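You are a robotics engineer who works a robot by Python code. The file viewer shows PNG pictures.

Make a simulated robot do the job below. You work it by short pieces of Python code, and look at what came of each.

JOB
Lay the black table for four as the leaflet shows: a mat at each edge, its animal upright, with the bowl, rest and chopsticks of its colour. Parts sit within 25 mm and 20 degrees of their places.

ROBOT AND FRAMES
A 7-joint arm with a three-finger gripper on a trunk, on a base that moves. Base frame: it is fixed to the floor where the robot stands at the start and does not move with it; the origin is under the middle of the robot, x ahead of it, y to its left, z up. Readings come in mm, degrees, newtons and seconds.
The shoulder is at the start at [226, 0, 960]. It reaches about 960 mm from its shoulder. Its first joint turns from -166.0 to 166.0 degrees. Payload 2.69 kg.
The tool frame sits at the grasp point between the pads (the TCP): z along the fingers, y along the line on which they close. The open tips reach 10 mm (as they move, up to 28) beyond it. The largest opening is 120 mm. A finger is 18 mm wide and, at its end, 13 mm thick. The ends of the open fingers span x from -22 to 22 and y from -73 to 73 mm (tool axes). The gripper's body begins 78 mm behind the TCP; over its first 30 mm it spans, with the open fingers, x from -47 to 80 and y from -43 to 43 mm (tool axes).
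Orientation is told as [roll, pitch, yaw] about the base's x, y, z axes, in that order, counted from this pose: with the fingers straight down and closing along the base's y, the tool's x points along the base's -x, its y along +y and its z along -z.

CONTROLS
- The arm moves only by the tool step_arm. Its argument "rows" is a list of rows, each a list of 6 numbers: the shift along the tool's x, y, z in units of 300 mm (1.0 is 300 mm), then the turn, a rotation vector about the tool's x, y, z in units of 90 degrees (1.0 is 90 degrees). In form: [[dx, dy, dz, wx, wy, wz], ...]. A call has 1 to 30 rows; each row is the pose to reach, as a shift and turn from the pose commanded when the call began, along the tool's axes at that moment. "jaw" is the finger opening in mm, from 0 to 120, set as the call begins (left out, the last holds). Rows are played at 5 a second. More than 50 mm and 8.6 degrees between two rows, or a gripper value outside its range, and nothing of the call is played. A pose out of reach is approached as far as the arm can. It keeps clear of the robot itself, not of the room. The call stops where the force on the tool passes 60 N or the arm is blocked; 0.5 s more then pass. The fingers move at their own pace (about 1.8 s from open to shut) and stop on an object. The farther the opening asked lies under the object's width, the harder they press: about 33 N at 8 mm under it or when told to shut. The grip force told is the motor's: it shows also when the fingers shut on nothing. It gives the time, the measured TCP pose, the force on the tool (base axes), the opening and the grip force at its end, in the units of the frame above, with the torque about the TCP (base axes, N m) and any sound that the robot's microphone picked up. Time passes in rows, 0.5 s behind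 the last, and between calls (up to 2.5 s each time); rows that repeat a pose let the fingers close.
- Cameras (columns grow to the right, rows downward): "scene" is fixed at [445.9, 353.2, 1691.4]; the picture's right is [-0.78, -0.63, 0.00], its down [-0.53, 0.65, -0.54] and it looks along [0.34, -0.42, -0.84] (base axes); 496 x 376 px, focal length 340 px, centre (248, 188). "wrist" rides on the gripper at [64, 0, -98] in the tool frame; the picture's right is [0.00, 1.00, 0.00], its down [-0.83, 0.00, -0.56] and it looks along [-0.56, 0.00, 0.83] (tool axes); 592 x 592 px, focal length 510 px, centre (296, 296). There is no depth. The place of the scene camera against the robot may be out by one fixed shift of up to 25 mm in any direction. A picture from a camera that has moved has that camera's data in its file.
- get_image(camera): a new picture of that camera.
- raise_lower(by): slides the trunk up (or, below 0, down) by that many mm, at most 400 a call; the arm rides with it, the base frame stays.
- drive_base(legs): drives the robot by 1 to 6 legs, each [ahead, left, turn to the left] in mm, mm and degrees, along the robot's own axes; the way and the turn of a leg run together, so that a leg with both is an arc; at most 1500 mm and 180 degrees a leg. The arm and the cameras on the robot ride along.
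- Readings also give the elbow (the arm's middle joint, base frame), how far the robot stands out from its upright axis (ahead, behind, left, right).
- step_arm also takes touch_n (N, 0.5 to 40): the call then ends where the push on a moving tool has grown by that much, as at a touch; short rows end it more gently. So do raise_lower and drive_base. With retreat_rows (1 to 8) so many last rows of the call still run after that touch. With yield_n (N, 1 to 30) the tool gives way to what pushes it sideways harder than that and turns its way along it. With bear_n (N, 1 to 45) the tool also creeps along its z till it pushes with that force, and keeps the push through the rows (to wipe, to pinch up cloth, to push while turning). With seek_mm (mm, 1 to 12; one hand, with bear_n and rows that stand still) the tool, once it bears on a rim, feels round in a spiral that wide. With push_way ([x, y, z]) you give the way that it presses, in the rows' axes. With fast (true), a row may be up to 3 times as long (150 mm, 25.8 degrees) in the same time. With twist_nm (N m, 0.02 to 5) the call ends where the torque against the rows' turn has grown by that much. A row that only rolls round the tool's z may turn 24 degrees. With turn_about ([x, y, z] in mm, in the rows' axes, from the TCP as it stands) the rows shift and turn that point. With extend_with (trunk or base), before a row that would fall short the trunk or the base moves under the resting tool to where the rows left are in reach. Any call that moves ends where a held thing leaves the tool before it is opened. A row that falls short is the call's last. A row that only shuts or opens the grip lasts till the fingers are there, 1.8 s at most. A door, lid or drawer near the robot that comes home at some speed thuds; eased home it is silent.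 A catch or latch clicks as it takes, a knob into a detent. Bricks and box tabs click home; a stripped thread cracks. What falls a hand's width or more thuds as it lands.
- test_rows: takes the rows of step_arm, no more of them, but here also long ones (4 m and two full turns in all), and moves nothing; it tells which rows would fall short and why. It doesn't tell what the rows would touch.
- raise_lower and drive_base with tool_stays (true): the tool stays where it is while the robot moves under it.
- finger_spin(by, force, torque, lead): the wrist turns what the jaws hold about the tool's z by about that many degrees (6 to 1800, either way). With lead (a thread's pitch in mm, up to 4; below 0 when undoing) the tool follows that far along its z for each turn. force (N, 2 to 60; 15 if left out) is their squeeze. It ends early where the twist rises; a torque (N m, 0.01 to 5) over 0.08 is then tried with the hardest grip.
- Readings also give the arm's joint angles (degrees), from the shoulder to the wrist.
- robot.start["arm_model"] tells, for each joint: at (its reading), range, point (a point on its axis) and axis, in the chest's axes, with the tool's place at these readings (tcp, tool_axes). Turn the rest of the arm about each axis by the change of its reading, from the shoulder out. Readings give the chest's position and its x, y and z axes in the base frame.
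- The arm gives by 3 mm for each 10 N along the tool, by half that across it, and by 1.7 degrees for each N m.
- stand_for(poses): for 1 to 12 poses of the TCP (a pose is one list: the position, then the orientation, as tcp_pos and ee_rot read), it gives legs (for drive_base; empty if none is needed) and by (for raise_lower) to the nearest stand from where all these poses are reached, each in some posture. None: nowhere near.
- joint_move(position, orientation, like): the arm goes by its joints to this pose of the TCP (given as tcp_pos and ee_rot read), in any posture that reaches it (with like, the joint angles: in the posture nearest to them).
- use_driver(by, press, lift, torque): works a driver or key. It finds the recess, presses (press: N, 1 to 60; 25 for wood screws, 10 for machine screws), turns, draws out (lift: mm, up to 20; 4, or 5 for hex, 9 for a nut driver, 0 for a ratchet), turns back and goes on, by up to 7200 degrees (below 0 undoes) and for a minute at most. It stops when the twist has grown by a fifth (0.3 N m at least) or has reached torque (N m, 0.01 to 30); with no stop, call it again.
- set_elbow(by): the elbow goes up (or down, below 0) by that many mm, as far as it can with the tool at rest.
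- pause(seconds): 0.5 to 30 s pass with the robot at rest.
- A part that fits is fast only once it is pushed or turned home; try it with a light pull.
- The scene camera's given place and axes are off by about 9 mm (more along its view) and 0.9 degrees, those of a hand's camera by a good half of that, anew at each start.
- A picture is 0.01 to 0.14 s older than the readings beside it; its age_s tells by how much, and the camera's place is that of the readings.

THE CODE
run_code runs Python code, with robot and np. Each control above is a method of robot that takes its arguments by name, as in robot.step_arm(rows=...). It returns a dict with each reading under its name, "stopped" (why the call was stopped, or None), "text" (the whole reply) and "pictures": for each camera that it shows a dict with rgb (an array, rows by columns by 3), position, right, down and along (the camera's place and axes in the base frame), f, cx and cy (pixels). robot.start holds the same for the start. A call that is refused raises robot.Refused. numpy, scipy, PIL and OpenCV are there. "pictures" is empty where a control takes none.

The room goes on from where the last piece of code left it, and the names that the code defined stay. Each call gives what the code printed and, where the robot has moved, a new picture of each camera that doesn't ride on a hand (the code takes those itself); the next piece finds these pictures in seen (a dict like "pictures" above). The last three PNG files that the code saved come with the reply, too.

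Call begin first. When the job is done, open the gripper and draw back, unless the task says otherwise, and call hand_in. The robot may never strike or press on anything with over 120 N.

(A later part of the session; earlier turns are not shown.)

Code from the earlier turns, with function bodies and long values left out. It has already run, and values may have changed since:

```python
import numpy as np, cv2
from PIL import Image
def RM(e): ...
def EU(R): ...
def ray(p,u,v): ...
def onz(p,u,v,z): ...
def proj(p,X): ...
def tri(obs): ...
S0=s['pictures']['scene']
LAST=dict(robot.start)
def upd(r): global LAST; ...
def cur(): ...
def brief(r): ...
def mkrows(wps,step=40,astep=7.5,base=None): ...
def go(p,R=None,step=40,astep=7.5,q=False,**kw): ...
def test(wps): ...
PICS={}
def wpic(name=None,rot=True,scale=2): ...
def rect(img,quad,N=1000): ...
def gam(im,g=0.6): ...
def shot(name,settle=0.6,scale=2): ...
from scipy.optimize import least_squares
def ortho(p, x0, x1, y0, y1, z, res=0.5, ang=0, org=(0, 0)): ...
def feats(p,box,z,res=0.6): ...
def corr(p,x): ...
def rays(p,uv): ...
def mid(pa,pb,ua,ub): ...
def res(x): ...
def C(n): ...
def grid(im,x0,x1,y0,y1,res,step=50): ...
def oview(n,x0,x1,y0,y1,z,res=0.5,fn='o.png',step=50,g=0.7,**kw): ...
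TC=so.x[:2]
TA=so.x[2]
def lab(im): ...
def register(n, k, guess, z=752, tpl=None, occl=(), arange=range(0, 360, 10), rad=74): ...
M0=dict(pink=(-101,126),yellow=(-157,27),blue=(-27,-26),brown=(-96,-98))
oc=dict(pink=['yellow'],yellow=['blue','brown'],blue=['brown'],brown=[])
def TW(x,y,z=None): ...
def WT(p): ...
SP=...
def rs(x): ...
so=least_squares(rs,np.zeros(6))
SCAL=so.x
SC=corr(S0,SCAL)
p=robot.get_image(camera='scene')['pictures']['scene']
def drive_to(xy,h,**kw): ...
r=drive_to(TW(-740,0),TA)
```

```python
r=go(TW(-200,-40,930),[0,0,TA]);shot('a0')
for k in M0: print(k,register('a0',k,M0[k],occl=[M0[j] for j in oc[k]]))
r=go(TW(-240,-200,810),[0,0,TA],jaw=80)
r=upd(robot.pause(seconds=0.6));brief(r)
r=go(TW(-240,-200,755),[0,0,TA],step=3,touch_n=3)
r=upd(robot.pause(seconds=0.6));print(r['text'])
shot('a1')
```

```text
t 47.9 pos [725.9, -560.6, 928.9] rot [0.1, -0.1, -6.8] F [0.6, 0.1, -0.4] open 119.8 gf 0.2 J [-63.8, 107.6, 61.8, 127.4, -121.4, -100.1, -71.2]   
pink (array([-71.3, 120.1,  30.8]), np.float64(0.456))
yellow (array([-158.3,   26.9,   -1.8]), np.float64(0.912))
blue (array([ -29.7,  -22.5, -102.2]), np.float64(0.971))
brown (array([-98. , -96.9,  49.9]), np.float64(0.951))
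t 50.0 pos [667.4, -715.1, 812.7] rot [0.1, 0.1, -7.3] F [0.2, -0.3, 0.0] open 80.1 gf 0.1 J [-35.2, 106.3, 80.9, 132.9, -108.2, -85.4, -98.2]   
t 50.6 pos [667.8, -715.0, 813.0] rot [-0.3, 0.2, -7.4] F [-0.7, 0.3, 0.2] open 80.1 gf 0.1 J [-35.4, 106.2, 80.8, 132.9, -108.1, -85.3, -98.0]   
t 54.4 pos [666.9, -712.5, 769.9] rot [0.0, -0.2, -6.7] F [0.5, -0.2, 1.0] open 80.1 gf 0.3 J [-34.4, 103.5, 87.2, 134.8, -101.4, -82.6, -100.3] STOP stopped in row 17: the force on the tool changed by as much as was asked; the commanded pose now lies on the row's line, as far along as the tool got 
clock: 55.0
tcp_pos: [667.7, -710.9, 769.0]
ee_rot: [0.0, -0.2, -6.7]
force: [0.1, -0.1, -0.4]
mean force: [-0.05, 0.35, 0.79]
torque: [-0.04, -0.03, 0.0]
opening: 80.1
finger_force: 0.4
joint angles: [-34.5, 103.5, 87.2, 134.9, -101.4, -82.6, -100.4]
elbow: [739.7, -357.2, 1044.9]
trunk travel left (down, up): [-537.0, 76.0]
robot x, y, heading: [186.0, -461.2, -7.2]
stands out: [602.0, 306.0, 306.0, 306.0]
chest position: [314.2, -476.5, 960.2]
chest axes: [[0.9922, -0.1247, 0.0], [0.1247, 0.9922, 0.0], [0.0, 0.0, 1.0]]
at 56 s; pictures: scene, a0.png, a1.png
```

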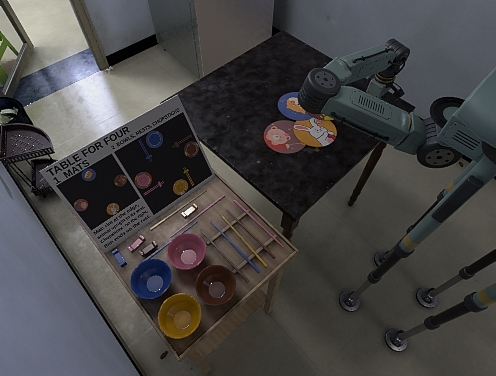

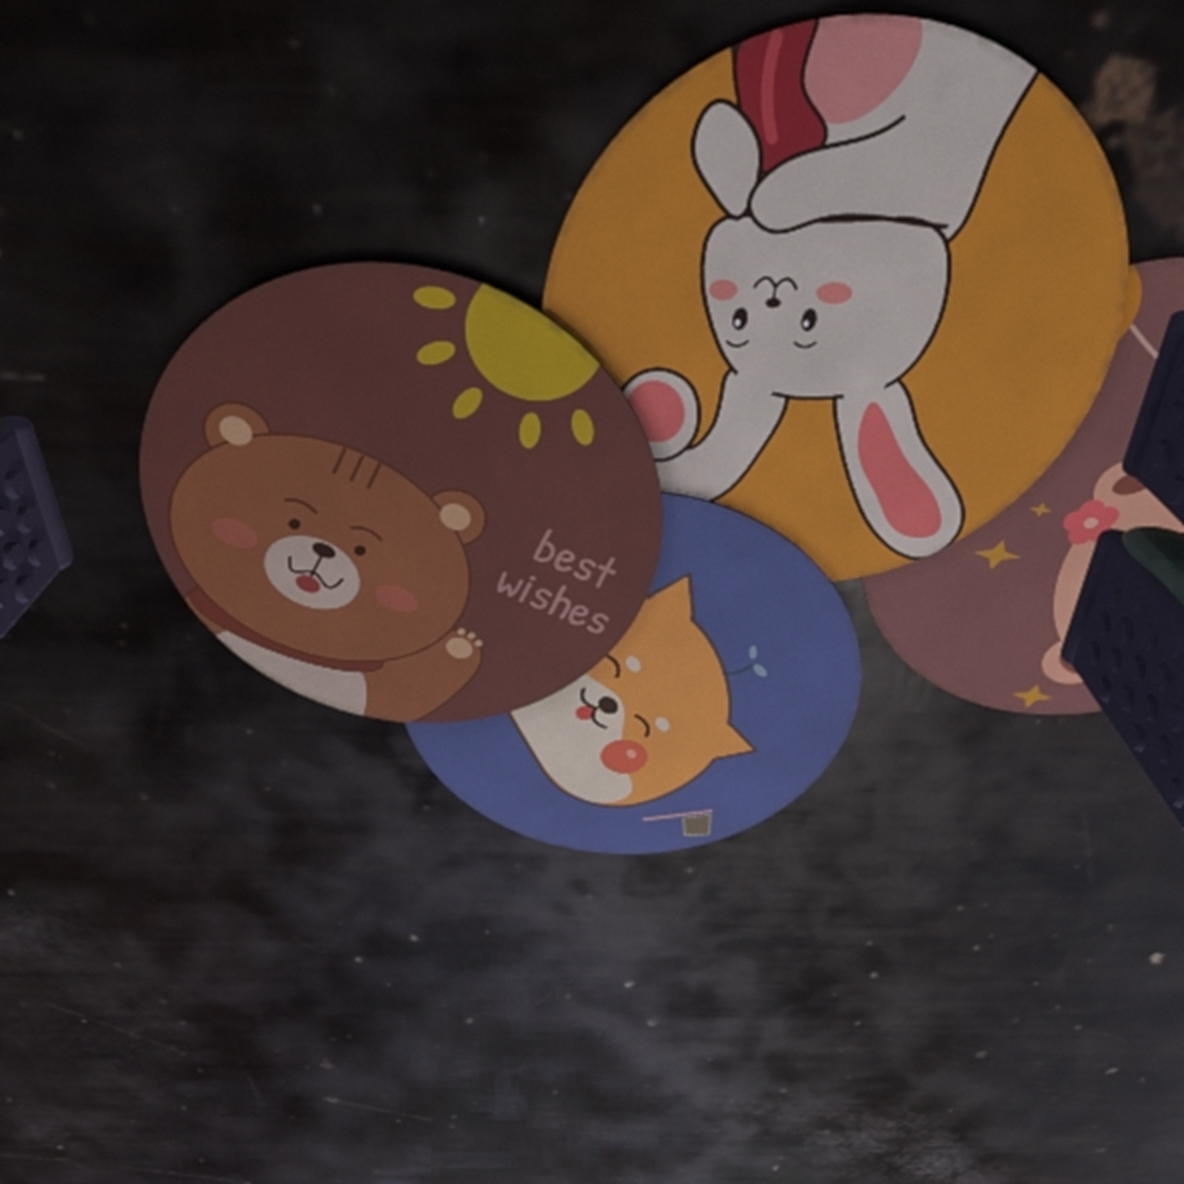

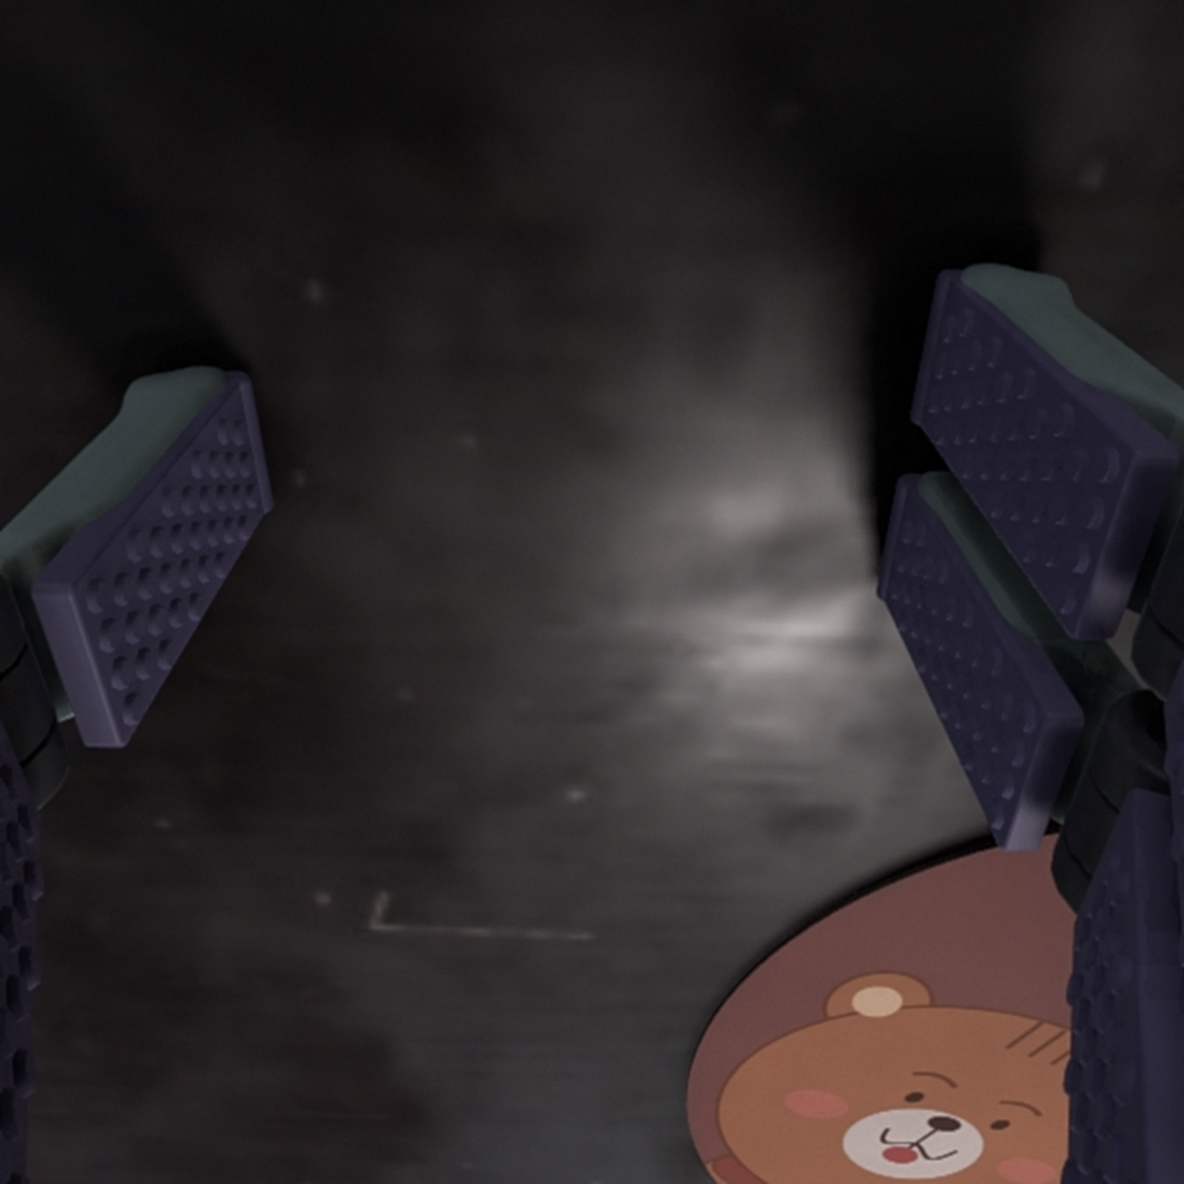

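```python
def rel(d,n=1,rot=(0,0,0),**kw):
    # shift in base axes from the commanded pose
    R=cur()[1];v=R.T@np.array(d,float)/300
    rows=[[float(a) for a in list(v*i/n)+list(np.array(rot)/90*i/n)] for i in range(1,n+1)]
    return upd(robot.step_arm(rows=rows,**kw))
def mf(t=0.6):
    r=upd(robot.pause(seconds=t));return np.array(r['mean force'])
for i in range(3):
    rel([0,0,-1]);f=mf();print(LAST['tcp_pos'],f,LAST['torque'],LAST['opening'])
for jaw in (40,20,6):
    rel([0,0,20],2);rel([0,0,0],5,jaw=jaw)
    r=rel([0,0,-30],20,touch_n=3);f=mf();print(jaw,LAST['tcp_pos'],f,LAST['opening'],r['stopped'])
    rel([0,0,-1]);f=mf();print(jaw,LAST['tcp_pos'],f,LAST['opening'])
    shot('j%d'%jaw,scale=1)
rel([0,0,40],3);brief(LAST)
```

```text
[667.8, -710.9, 769.0] [-0.07  0.41  2.73] [-0.03, 0.04, -0.05] 80.1
[667.8, -711.0, 768.8] [0.11 0.13 5.29] [-0.01, 0.09, -0.01] 80.1
[667.7, -711.2, 768.7] [0.44 0.32 7.91] [0.01, 0.09, 0.0] 80.5
40 [667.3, -711.2, 774.3] [ 0.08 -0.06  0.13] 40.0 stopped in row 11: the force on the tool changed by as much as was asked; the commanded pose now lies on the row's line, as far along as the tool got
40 [667.7, -710.8, 774.2] [-0.83 -0.57  2.82] 40.0
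20 [668.1, -711.5, 774.6] [-0.28  0.12  0.47] 20.1 stopped in row 15: the force on the tool changed by as much as was asked; the commanded pose now lies on the row's line, as far along as the tool got
20 [668.1, -711.5, 774.6] [-0.18 -0.1   2.49] 20.1
6 [668.5, -711.7, 772.5] [-0.02  0.26  0.04] 5.5 stopped in row 16: the force on the tool changed by as much as was asked; the commanded pose now lies on the row's line, as far along as the tool got
6 [668.5, -711.7, 772.4] [0.01 0.61 2.62] 5.5
t 83.0 pos [668.7, -711.3, 812.5] rot [0.0, -0.3, -6.7] F [-0.5, -0.5, 0.2] open 6.1 gf 0.0 J [-35.1, 104.2, 80.1, 133.3, -106.8, -87.5, -99.5]
at 83 s; pictures: scene, j40.png, j20.png, j6.png
```

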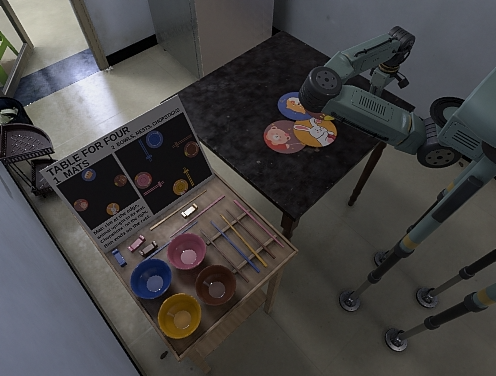

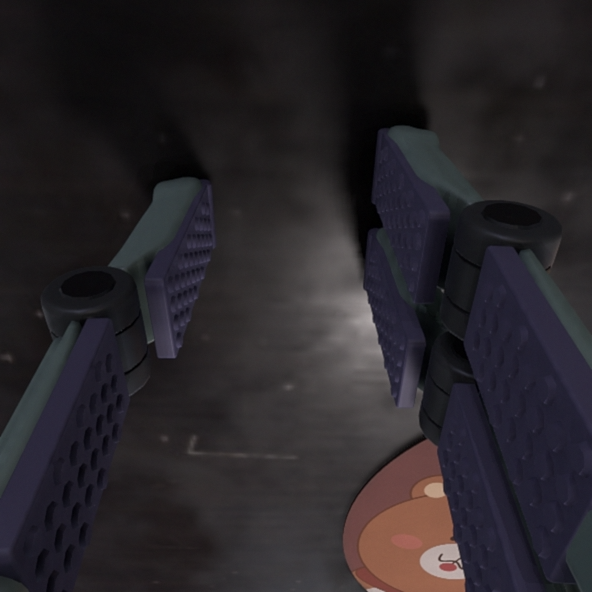

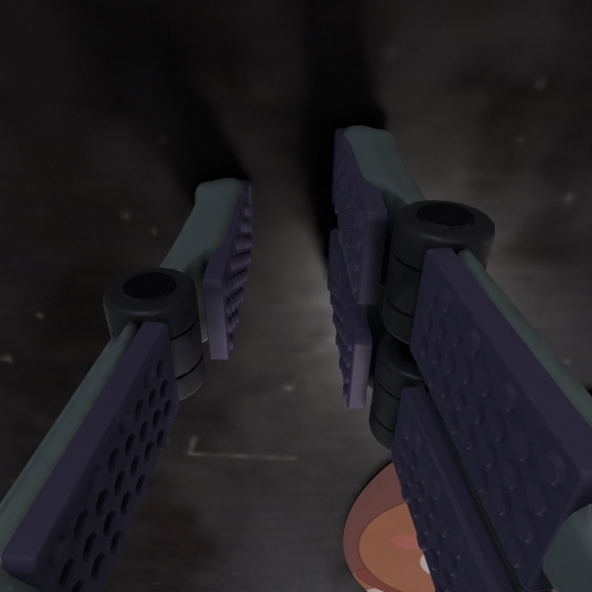

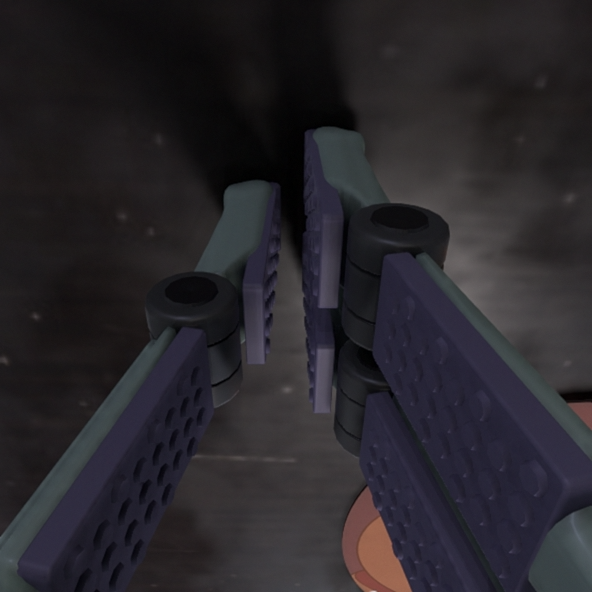

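```python
def gox(p,R=None,tol=1.5,**kw):
    r=go(p,R,q=True,**kw)
    if r['stopped']: return r
    for i in range(2):
        r=upd(robot.pause(seconds=0.5))
        if np.linalg.norm(cur()[0]-p)<tol: break
        kw.pop('jaw',None);r=go(p,R,q=True,**kw)
    return r
def slide(a,ya,b,yb,F=6,jaw=80,zt=769,lift=True,step=8):
    # a,b table-frame TCP points; ya,yb table-frame yaws
    gox(TW(*a,zt+22),[0,0,TA+ya],jaw=jaw)
    r=rel([0,0,-26],13,touch_n=2.5);print('touch',r['tcp_pos'],r['stopped'])
    r=upd(robot.step_arm(rows=[[0]*6]*4,bear_n=F));print('bear',r['tcp_pos'],r['force'],r['torque'])
    for it in range(4):
        z=cur()[0][2]
        rows=mkrows([(TW(*b,z),[0,0,TA+yb])],step,3.0)
        r=upd(robot.step_arm(rows=rows[:30],bear_n=F));brief(r);print('  torque',r['torque'],WT(r['tcp_pos']).round(1))
        if len(rows)<=30 or r['stopped']: break
    if lift:
        rel([0,0,0],2);rel([0,0,6],3);rel([0,0,30],2)
    return r
go(TW(-98,-97.5,820),[0,0,TA+48],jaw=80)
slide((-98,-97.5),48,(-10,-250),-8)
go(TW(-100,-220,900),[0,0,TA]);shot('a2')
print(register('a2','brown',(-10,-250)))
```

```text
t 85.0 pos [820.9, -629.3, 818.8] rot [0.2, 0.4, 40.8] F [0.7, -0.3, 0.1] open 79.6 gf 0.0 J [-47.7, 105.2, 85.1, 115.5, -106.2, -88.0, -116.2]   
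touch [819.6, -629.3, 775.3] stopped in row 10: the force on the tool changed by as much as was asked; the commanded pose now lies on the row's line, as far along as the tool got
bear [818.8, -628.8, 775.2] [-0.2, 1.2, 4.6] [0.24, 0.09, 0.06]
t 95.0 pos [889.2, -791.2, 769.6] rot [0.1, -0.1, -15.0] F [-2.8, 1.4, 5.6] open 79.9 gf 1.3 J [-18.9, 96.2, 90.2, 87.9, -96.1, -90.1, -61.2]   
  torque [0.16, 0.07, 0.08] [ -10.1 -250. ]
t 98.5 pos [803.9, -751.4, 901.3] rot [-0.2, 0.3, -7.0] F [0.3, 0.7, -0.3] open 79.8 gf 0.2 J [-27.8, 106.3, 76.9, 103.0, -109.3, -98.4, -78.8]   
(array([ -13.1, -268.2,  157.9]), np.float64(0.466))
at 99 s; pictures: scene, a2.png
```

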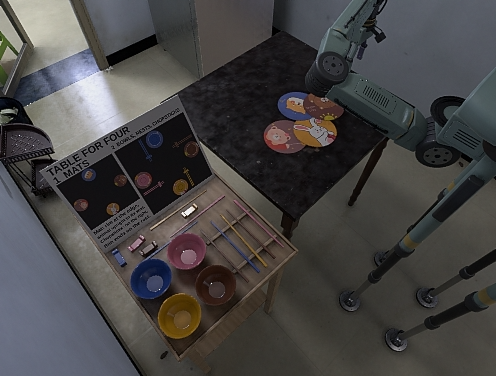

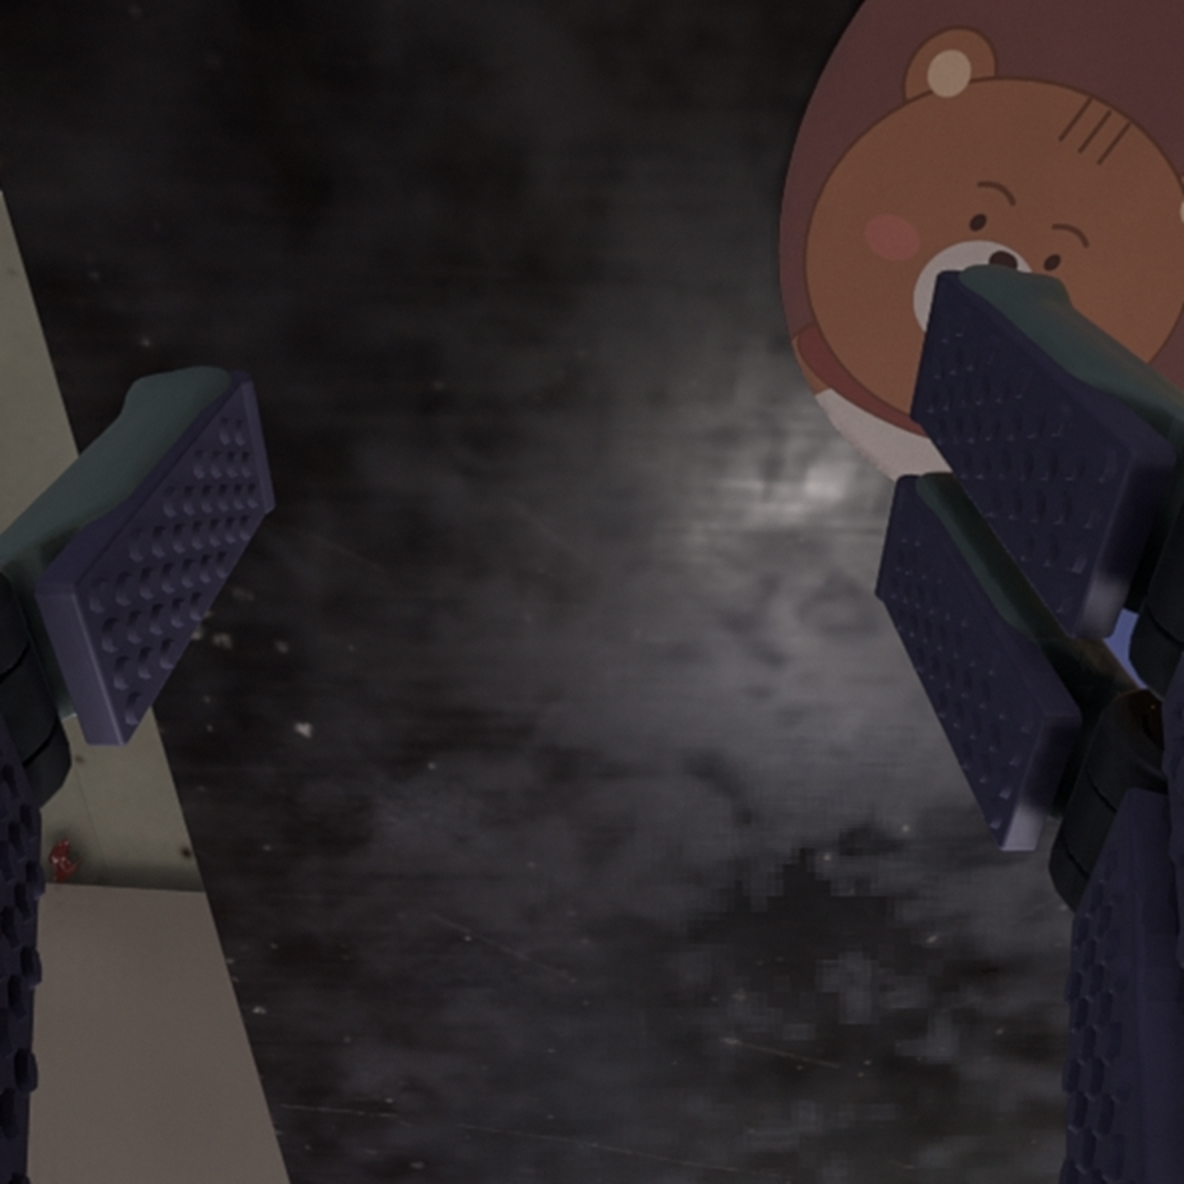

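```python
go(TW(-200,-40,930),[0,0,TA],jaw=120);shot('a3')
for k in ('yellow','blue','brown'): print(k,register('a3',k,M0[k],occl=[M0[j] for j in oc[k]]))
Image.fromarray(gam(PICS['a1']['rgb'][110:330,400:592],0.5)).resize((1152,1320),Image.LANCZOS).save('f.png')
```

```text
t 100.7 pos [726.6, -558.2, 926.4] rot [-0.2, -0.4, -7.1] F [0.2, 0.5, -0.3] open 119.6 gf 0.0 J [-63.4, 105.0, 61.0, 128.2, -119.9, -101.7, -71.9]   
yellow (array([-158.8,   26.4,   -2. ]), np.float64(0.914))
blue (array([ -30. ,  -23.3, -101.8]), np.float64(0.972))
brown (array([-98.2, -98. ,  50.1]), np.float64(0.947))
at 101 s; pictures: scene, a3.png, f.png
```

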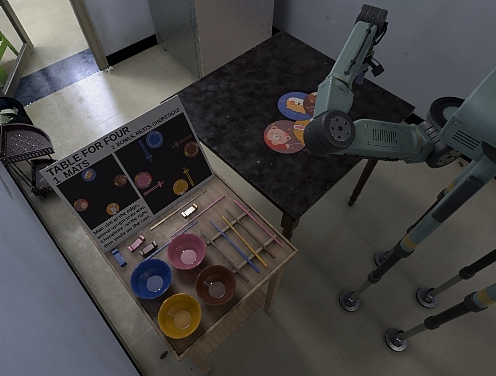

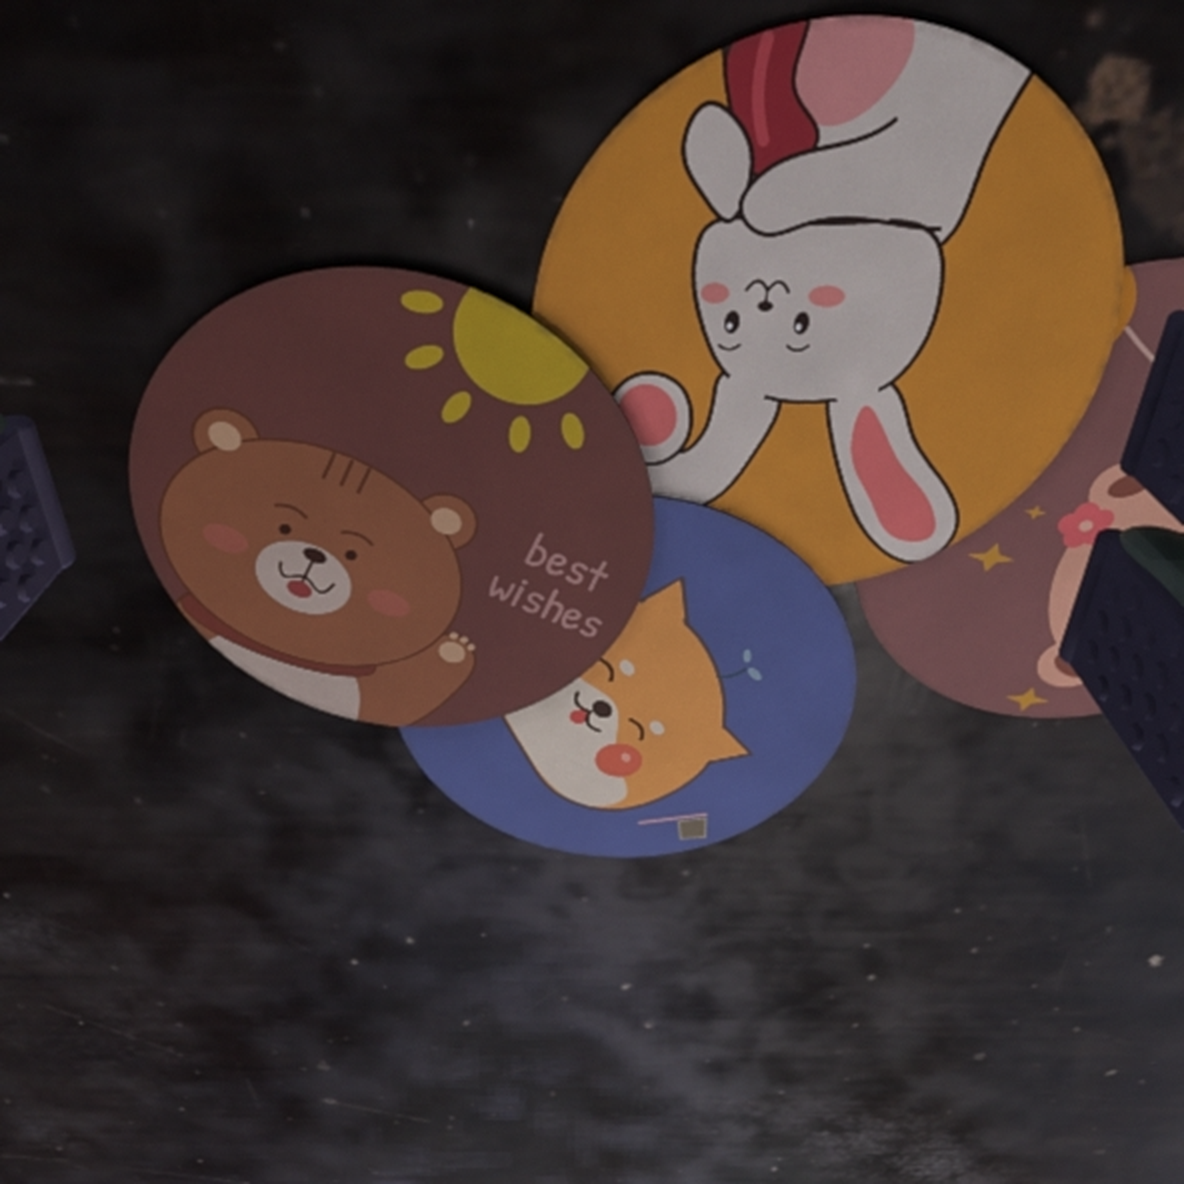

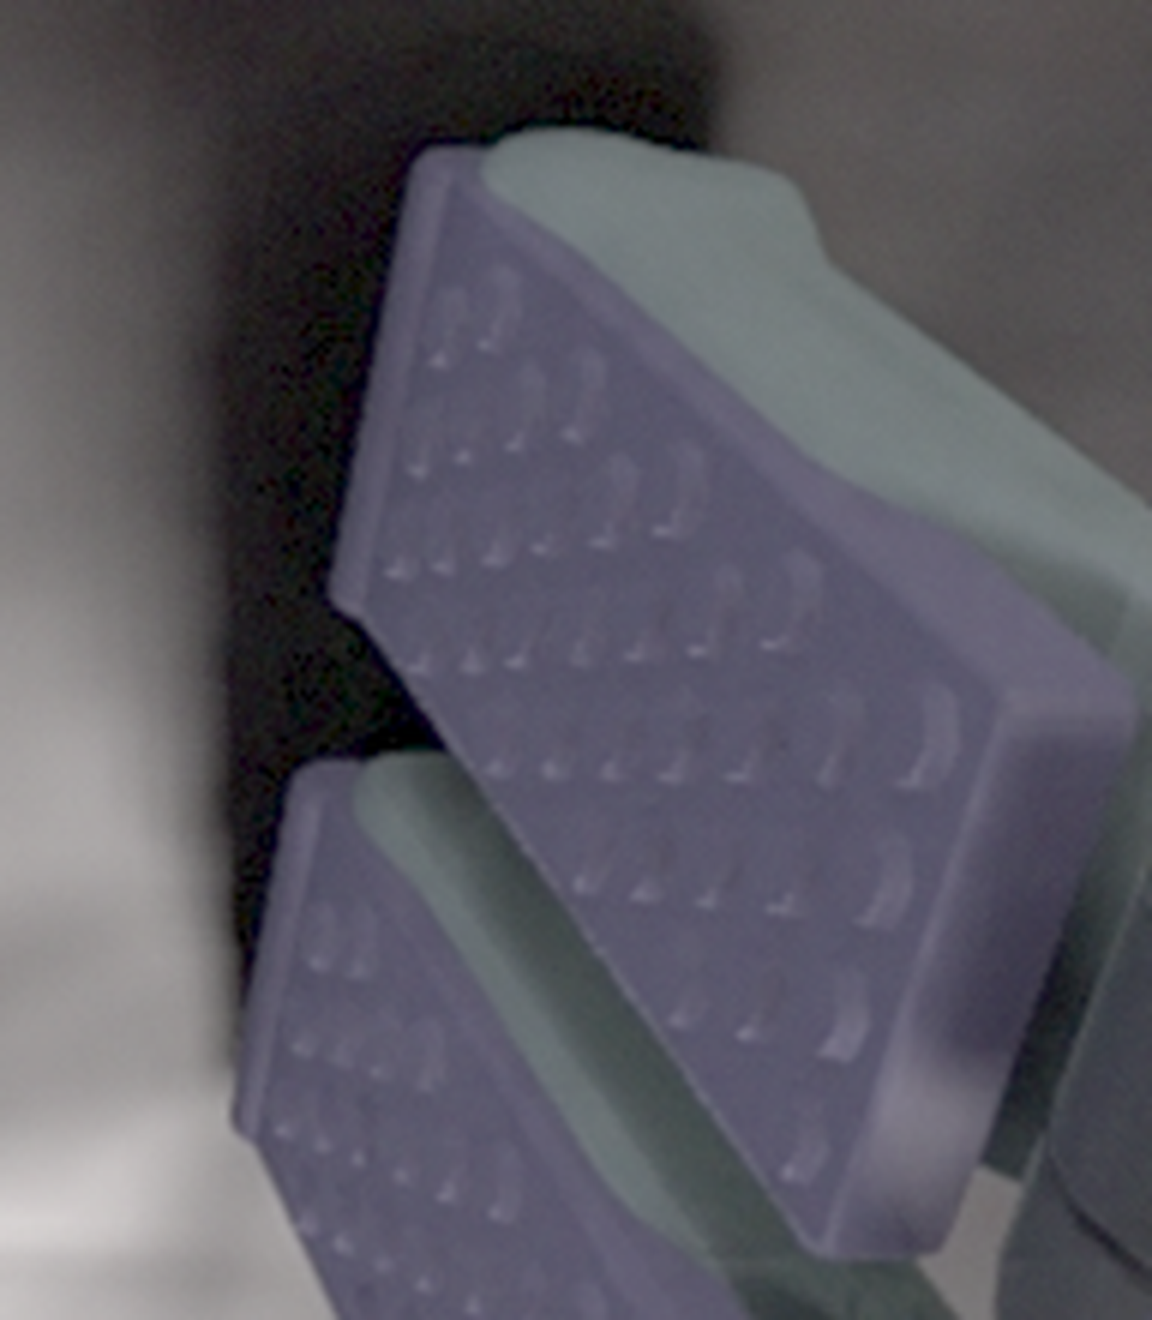

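```python
def tipgo(pt,R,tip,**kw):
    R=RM(R) if np.shape(R)==(3,) else R
    return gox(np.array(pt)-R@np.array(tip,float),R,**kw)
def fric(xy,e,tip,jaw,F=8,z0=750,d=(0,-14)):
    tipgo(TW(*xy,z0+40),e,tip,jaw=jaw);tipgo(TW(*xy,z0+12),e,tip)
    r=rel([0,0,-20],12,touch_n=2.5);R=cur()[1];print('touch tip z',(cur()[0]+R@np.array(tip)).round(1),bool(r['stopped']))
    rel([0,0,-F/3.0]);f0=mf();t0=np.array(LAST['torque'])
    v=TW(*d)-TC
    r=rel([v[0],v[1],0],4);f1=np.array(r['force']);f2=mf()
    print(e,'pressed',f0,t0,'slid',f1,f2,'mu',np.hypot(*f2[:2])/f2[2],LAST['torque'])
    rel([0,0,8],2);rel([0,0,30],2)
fric((-220,-220),[0,0,TA],(0,0,19),80)
fric((-200,-220),[0,0,TA],(0,0,22.5),5)
fric((-180,-230),[12,-28,TA],(22,2.5,22.5),5)
```

```text
touch tip z [ 684.5 -736.1  751.2] True
[0, 0, np.float64(-7.050995807248517)] pressed [0.39 0.25 7.3 ] [ 0.1   0.07 -0.03] slid [-1.2  4.   8.4] [-0.72  4.33  7.6 ] mu 0.5775596406468818 [0.32, 0.04, -0.02]
touch tip z [ 704.6 -734.9  749.5] True
[0, 0, np.float64(-7.050995807248517)] pressed [-0.82  1.76  5.34] [ 0.13  0.06 -0.01] slid [1.7 3.  5.1] [0.4  2.01 5.14] mu 0.3987187841534089 [0.11, 0.02, -0.04]
touch tip z [ 722.8 -751.   748.2] True
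[12, -28, np.float64(-7.050995807248517)] pressed [0.6  0.24 8.  ] [ 0.08  0.02 -0.04] slid [-0.2  3.   5.8] [-0.54  2.24  5.32] mu 0.4331146865803382 [0.16, -0.01, -0.01]
at 139 s; pictures: scene
```

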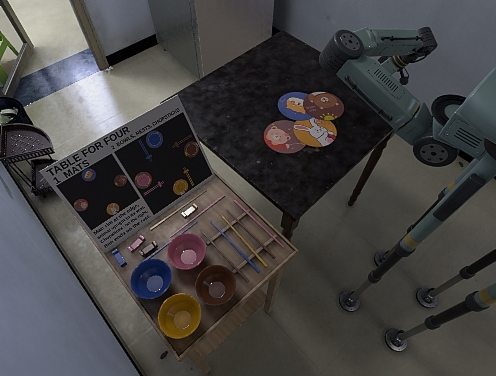

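```python
def mtest(xy,e,tip,jaw,F=8,z0=753,d=(0,-25),tag='m'):
    tipgo(TW(*xy,z0+40),e,tip,jaw=jaw);tipgo(TW(*xy,z0+12),e,tip)
    r=rel([0,0,-20],12,touch_n=2.5);R=cur()[1];print('touch tip z',(cur()[0]+R@np.array(tip)).round(1),bool(r['stopped']))
    rel([0,0,-F/2.6]);f0=mf();t0=np.array(LAST['torque']);a=wpic()['rgb']
    v=TW(*d)-TC
    r=rel([v[0],v[1],0],8);f1=np.array(r['force']);f2=mf();b=wpic()['rgb']
    print(e,'pressed',f0,t0,'slid',f1,f2,'mu',np.hypot(*f2[:2])/f2[2],LAST['torque'])
    rel([0,0,8],2);rel([0,0,30],2)
    Image.fromarray(gam(np.hstack([a,b]))).save(tag+'.png')
mtest((-98,-105),[12,-28,TA],(22,2.5,22.5),5,F=9,tag='m1')
```

```text
touch tip z [ 819.4 -638.2  753.4] True
[12, -28, np.float64(-7.050995807248517)] pressed [0.25 0.48 8.13] [0.11 0.03 0.05] slid [0.6 3.7 6.8] [0.15 3.5  5.95] mu 0.5887752623732222 [0.19, 0.0, -0.03]
at 153 s; pictures: scene, m1.png
```

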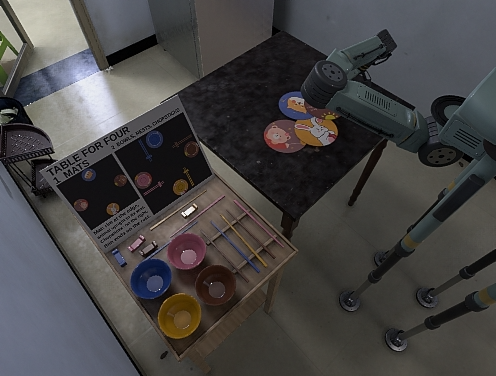

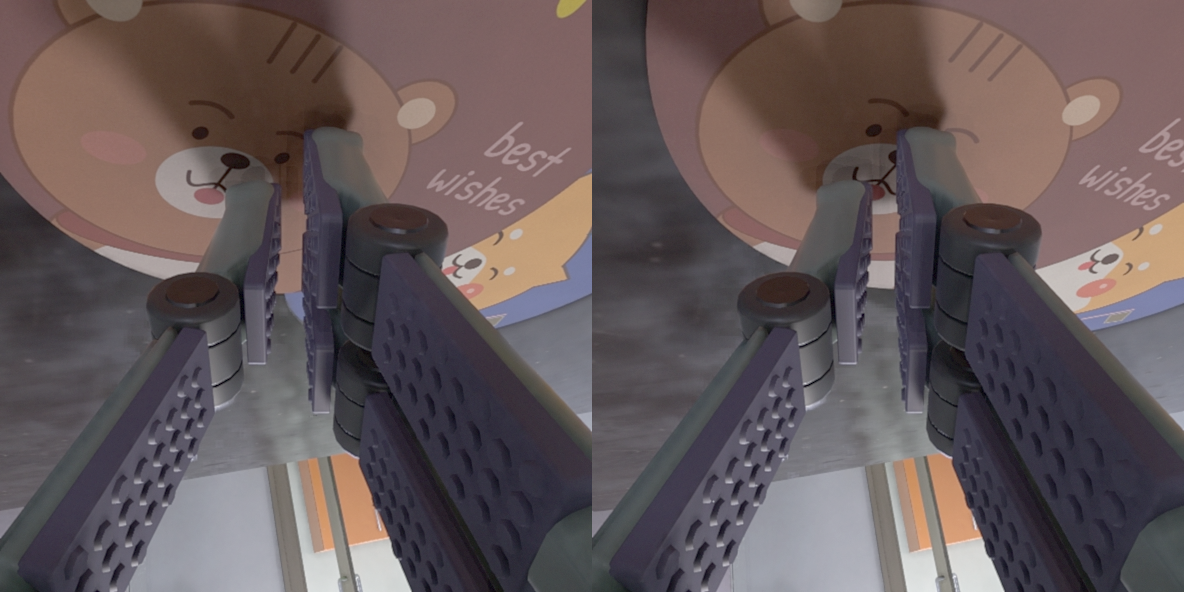

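```python
def ext(g): return float(np.interp(g,[0,6,20,30,40,80,100,120],[21.3,22.5,24.6,24.8,24.3,19.1,13.8,6.8]))
def r2(a): a=np.radians(a);return np.array([[np.cos(a),-np.sin(a)],[np.sin(a),np.cos(a)]])
def vpose(c,h,g,back=0,side=1):
    # TCP (table frame) and yaw, for a V of fingers behind a disc at c heading h; side=-1: the camera is over the mat
    L=np.hypot(g,13);hh=np.sqrt(80**2-(L/2)**2)+back
    off=np.array([15.5,0])+np.array([g,-13])/L*hh
    al=np.degrees(np.arctan2(13,g))
    if side==1: psi=h+al;return np.array(c)-r2(psi)@off,psi
    psi=h-al+180;return np.array(c)-r2(psi)@(off*[-1,1]),psi
def arc(c0,c1,dl,n=None,step=7):
    c0=np.array(c0,float);c1=np.array(c1,float);d=c1-c0;D=np.linalg.norm(d);h0=np.degrees(np.arctan2(d[1],d[0]))-dl/2
    S=D if abs(dl)<1e-3 else D*np.radians(dl)/2/np.sin(np.radians(dl)/2)
    n=n or int(max(1,np.ceil(S/step),np.ceil(abs(dl)/3.5)));out=[]
    for i in range(n+1):
        t=i/n;a=dl*t;ch=S*t if abs(a)<1e-3 else S*t*np.sin(np.radians(a)/2)/(np.radians(a)/2)
        out.append((c0+ch*r2(h0+a/2)[:,0],h0+a))
    return out
def yawgo(p,yaw,**kw):
    # turn by way of intermediate yaws so that joint 7 stays in range
    y0=LAST['ee_rot'][2];j7=LAST['joint angles'][6]
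    d=(yaw-y0+180)%360-180
    if abs(j7-d)>160 and abs(j7-(d-360*np.sign(d)))<abs(j7-d): d-=360*np.sign(d)
    if abs(d)>150:
        p0=cur()[0];go((p0+p)/2,[0,0,y0+d/2],q=True,**kw)
    return go(p,[0,0,yaw],q=True,**kw)
def vpush(path,g=100,side=1,back=10,F=3,ztop=750,lift=40,tag=None):
    c,h=path[0];p,psi=vpose(c,h,g,back,side);z=ztop+ext(g)
    p0=cur()[0]
    yawgo(TW(*p,max(z+40,min(p0[2],z+70))),TA+psi,jaw=g)
    gox(TW(*p,z+10),[0,0,TA+psi])
    if np.linalg.norm(cur()[0]-TW(*p,z+10))>4: brief(LAST);print('not reached');return
    r=rel([0,0,-20],14,touch_n=2.5);print('touch tip z',round(r['tcp_pos'][2]-ext(g),1),bool(r['stopped']),r['joint angles'])
    if not r['stopped']: return
    wps=[vpose(c,h,g,b,side) for b in np.linspace(back,0,3)[1:]]+[vpose(c,h,g,0,side) for c,h in path[1:]]
    upd(robot.step_arm(rows=[[0]*6]*2,bear_n=F))
    for i in range(0,len(wps),28):
        z=cur()[0][2]
        rows=mkrows([(TW(*p,z),[0,0,TA+psi]) for p,psi in wps[i:i+28]],30,7)
        r=upd(robot.step_arm(rows=rows,bear_n=F));brief(r)
        if r['stopped']: break
    if tag: shot(tag,scale=1)
    c,h=path[-1];v=r2(TA+h)[:,0]*-5
    rel([v[0],v[1],1.5],2);rel([0,0,lift],3)
def look(k,guess,name='lk',occl=(),yaw=None,z=752.5,d=110,H=930):
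    yaw=LAST['ee_rot'][2]-TA if yaw is None else yaw
    p=np.array(guess)-r2(yaw)[:,0]*d
    yawgo(TW(*p,H),TA+yaw,jaw=120);upd(robot.pause(seconds=0.8));shot(name,scale=1)
    q=register(name,k,guess,occl=occl,z=z);print(k,q);return q[0]
go(TW(-60,-60,860),[0,0,TA-30],q=True)
vpush(arc((-98,-98),(-140,-170),0),g=40,ztop=757,tag='pp')
q=look('brown',(-135,-160),yaw=-60)
```

```text
touch tip z 756.5 True [-55.3, 93.3, 84.5, 109.8, -94.7, -93.8, 47.2]
t 167.1 pos [822.5, -620.5, 779.5] rot [-0.2, 0.4, -109.2] F [0.4, 2.3, 3.2] open 40.3 gf 0.0 J [-48.0, 93.0, 83.7, 117.3, -95.6, -94.6, 32.3]   
brown (array([-108.4, -167.6,   66.1]), np.float64(0.95))
at 173 s; pictures: scene, pp.png, lk.png
```

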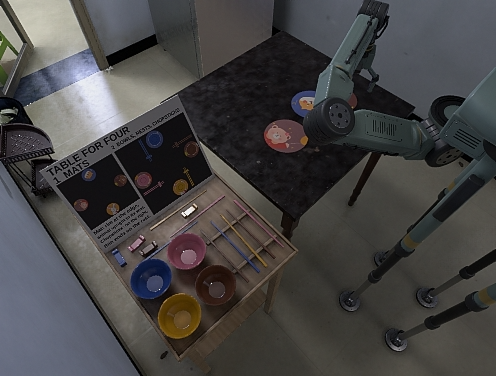

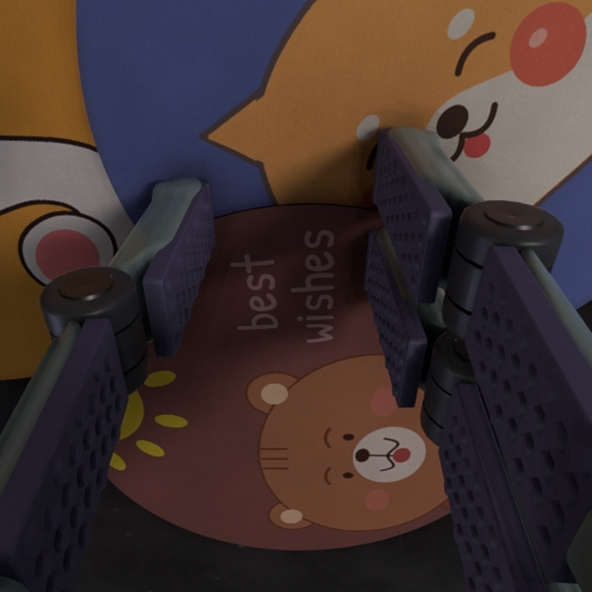

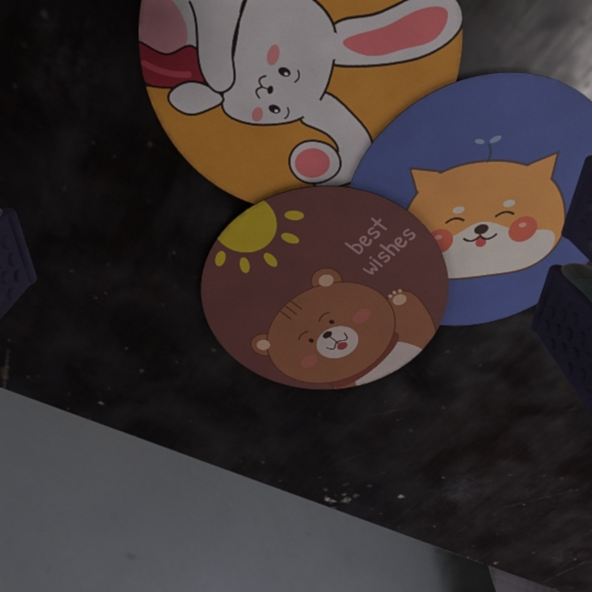

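```python
yawgo(TW(-230,-40,960),TA);shot('a4')
oview('a4',-300,150,-300,250,752,0.5,ang=TA,org=TC)
```

```text
at 176 s; pictures: scene, a4.png, o.png
```

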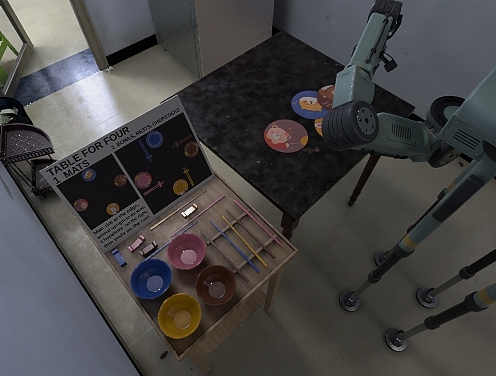

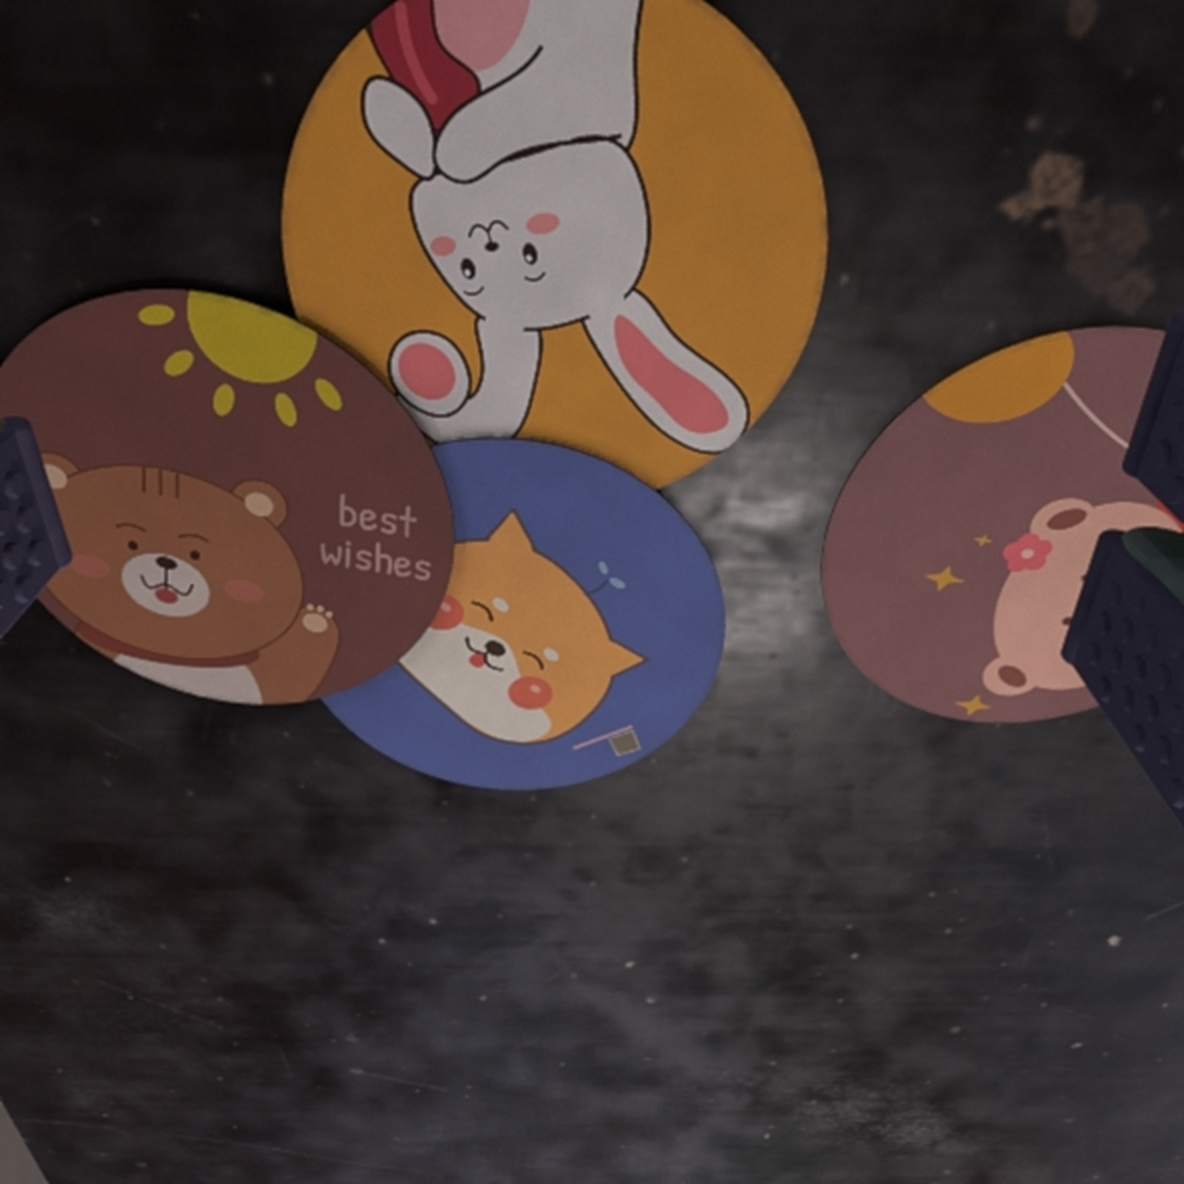

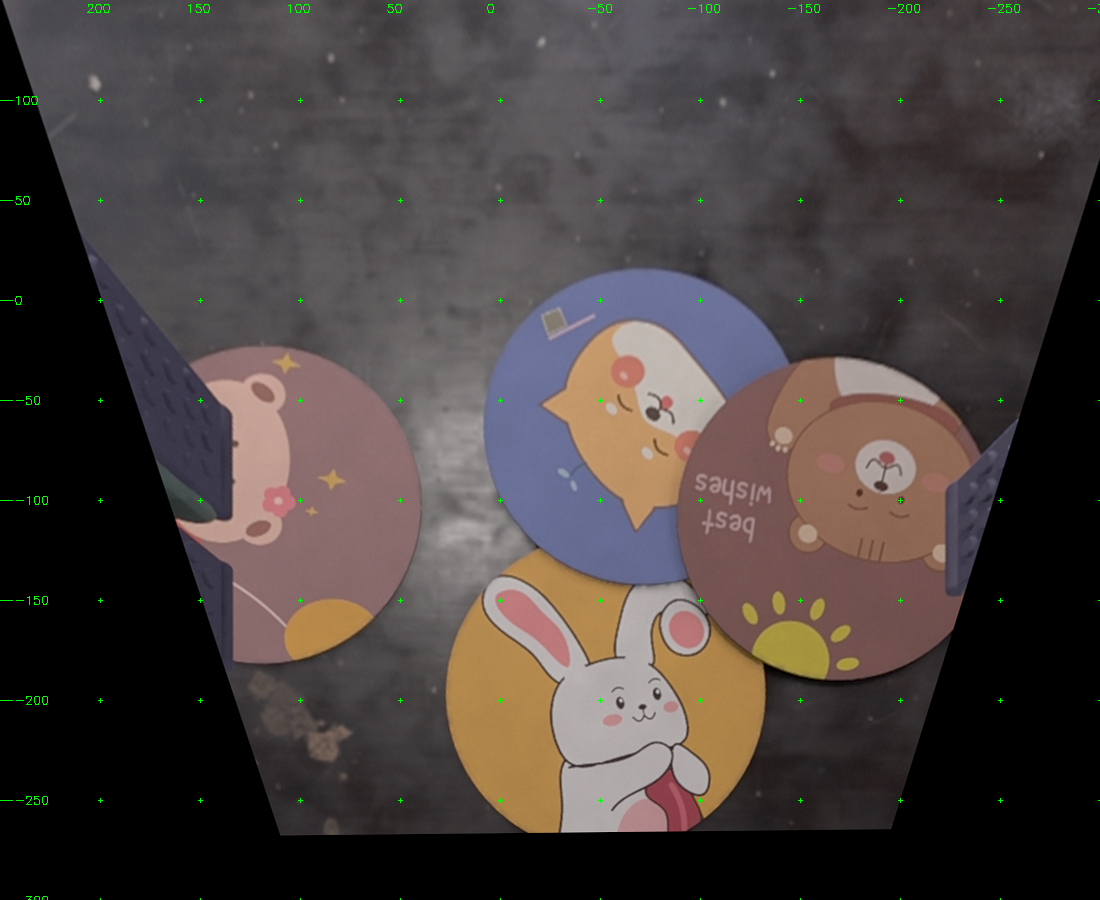

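```python
mtest((-102,119),[0,0,TA],(0,0,24.3),40,F=5,z0=752.5,d=(15,15),tag='m1')
mtest((-95,125),[0,0,TA],(0,0,13.8),100,F=5,z0=752.5,d=(20,0),tag='m2')
q=look('pink',(-85,130),yaw=0)
```

```text
touch tip z [ 842.1 -412.   752. ] True
[0, 0, np.float64(-7.050995807248517)] pressed [-0.06 -0.06  4.56] [-0.05  0.   -0.02] slid [-3.5 -1.3  6.8] [-2.76 -1.43  6.47] mu 0.4804414541690743 [-0.03, 0.03, -0.04]
touch tip z [ 851.3 -408.7  752.3] True
[0, 0, np.float64(-7.050995807248517)] pressed [ 0.01 -0.47  4.55] [0.   0.02 0.  ] slid [-3.8  0.3  6.9] [-3.91  0.62  6.69] mu 0.5917564788286268 [0.01, 0.06, -0.02]
pink (array([-97. , 122.9, 170.7]), np.float64(0.967))
at 203 s; pictures: scene, m1.png, m2.png, lk.png
```

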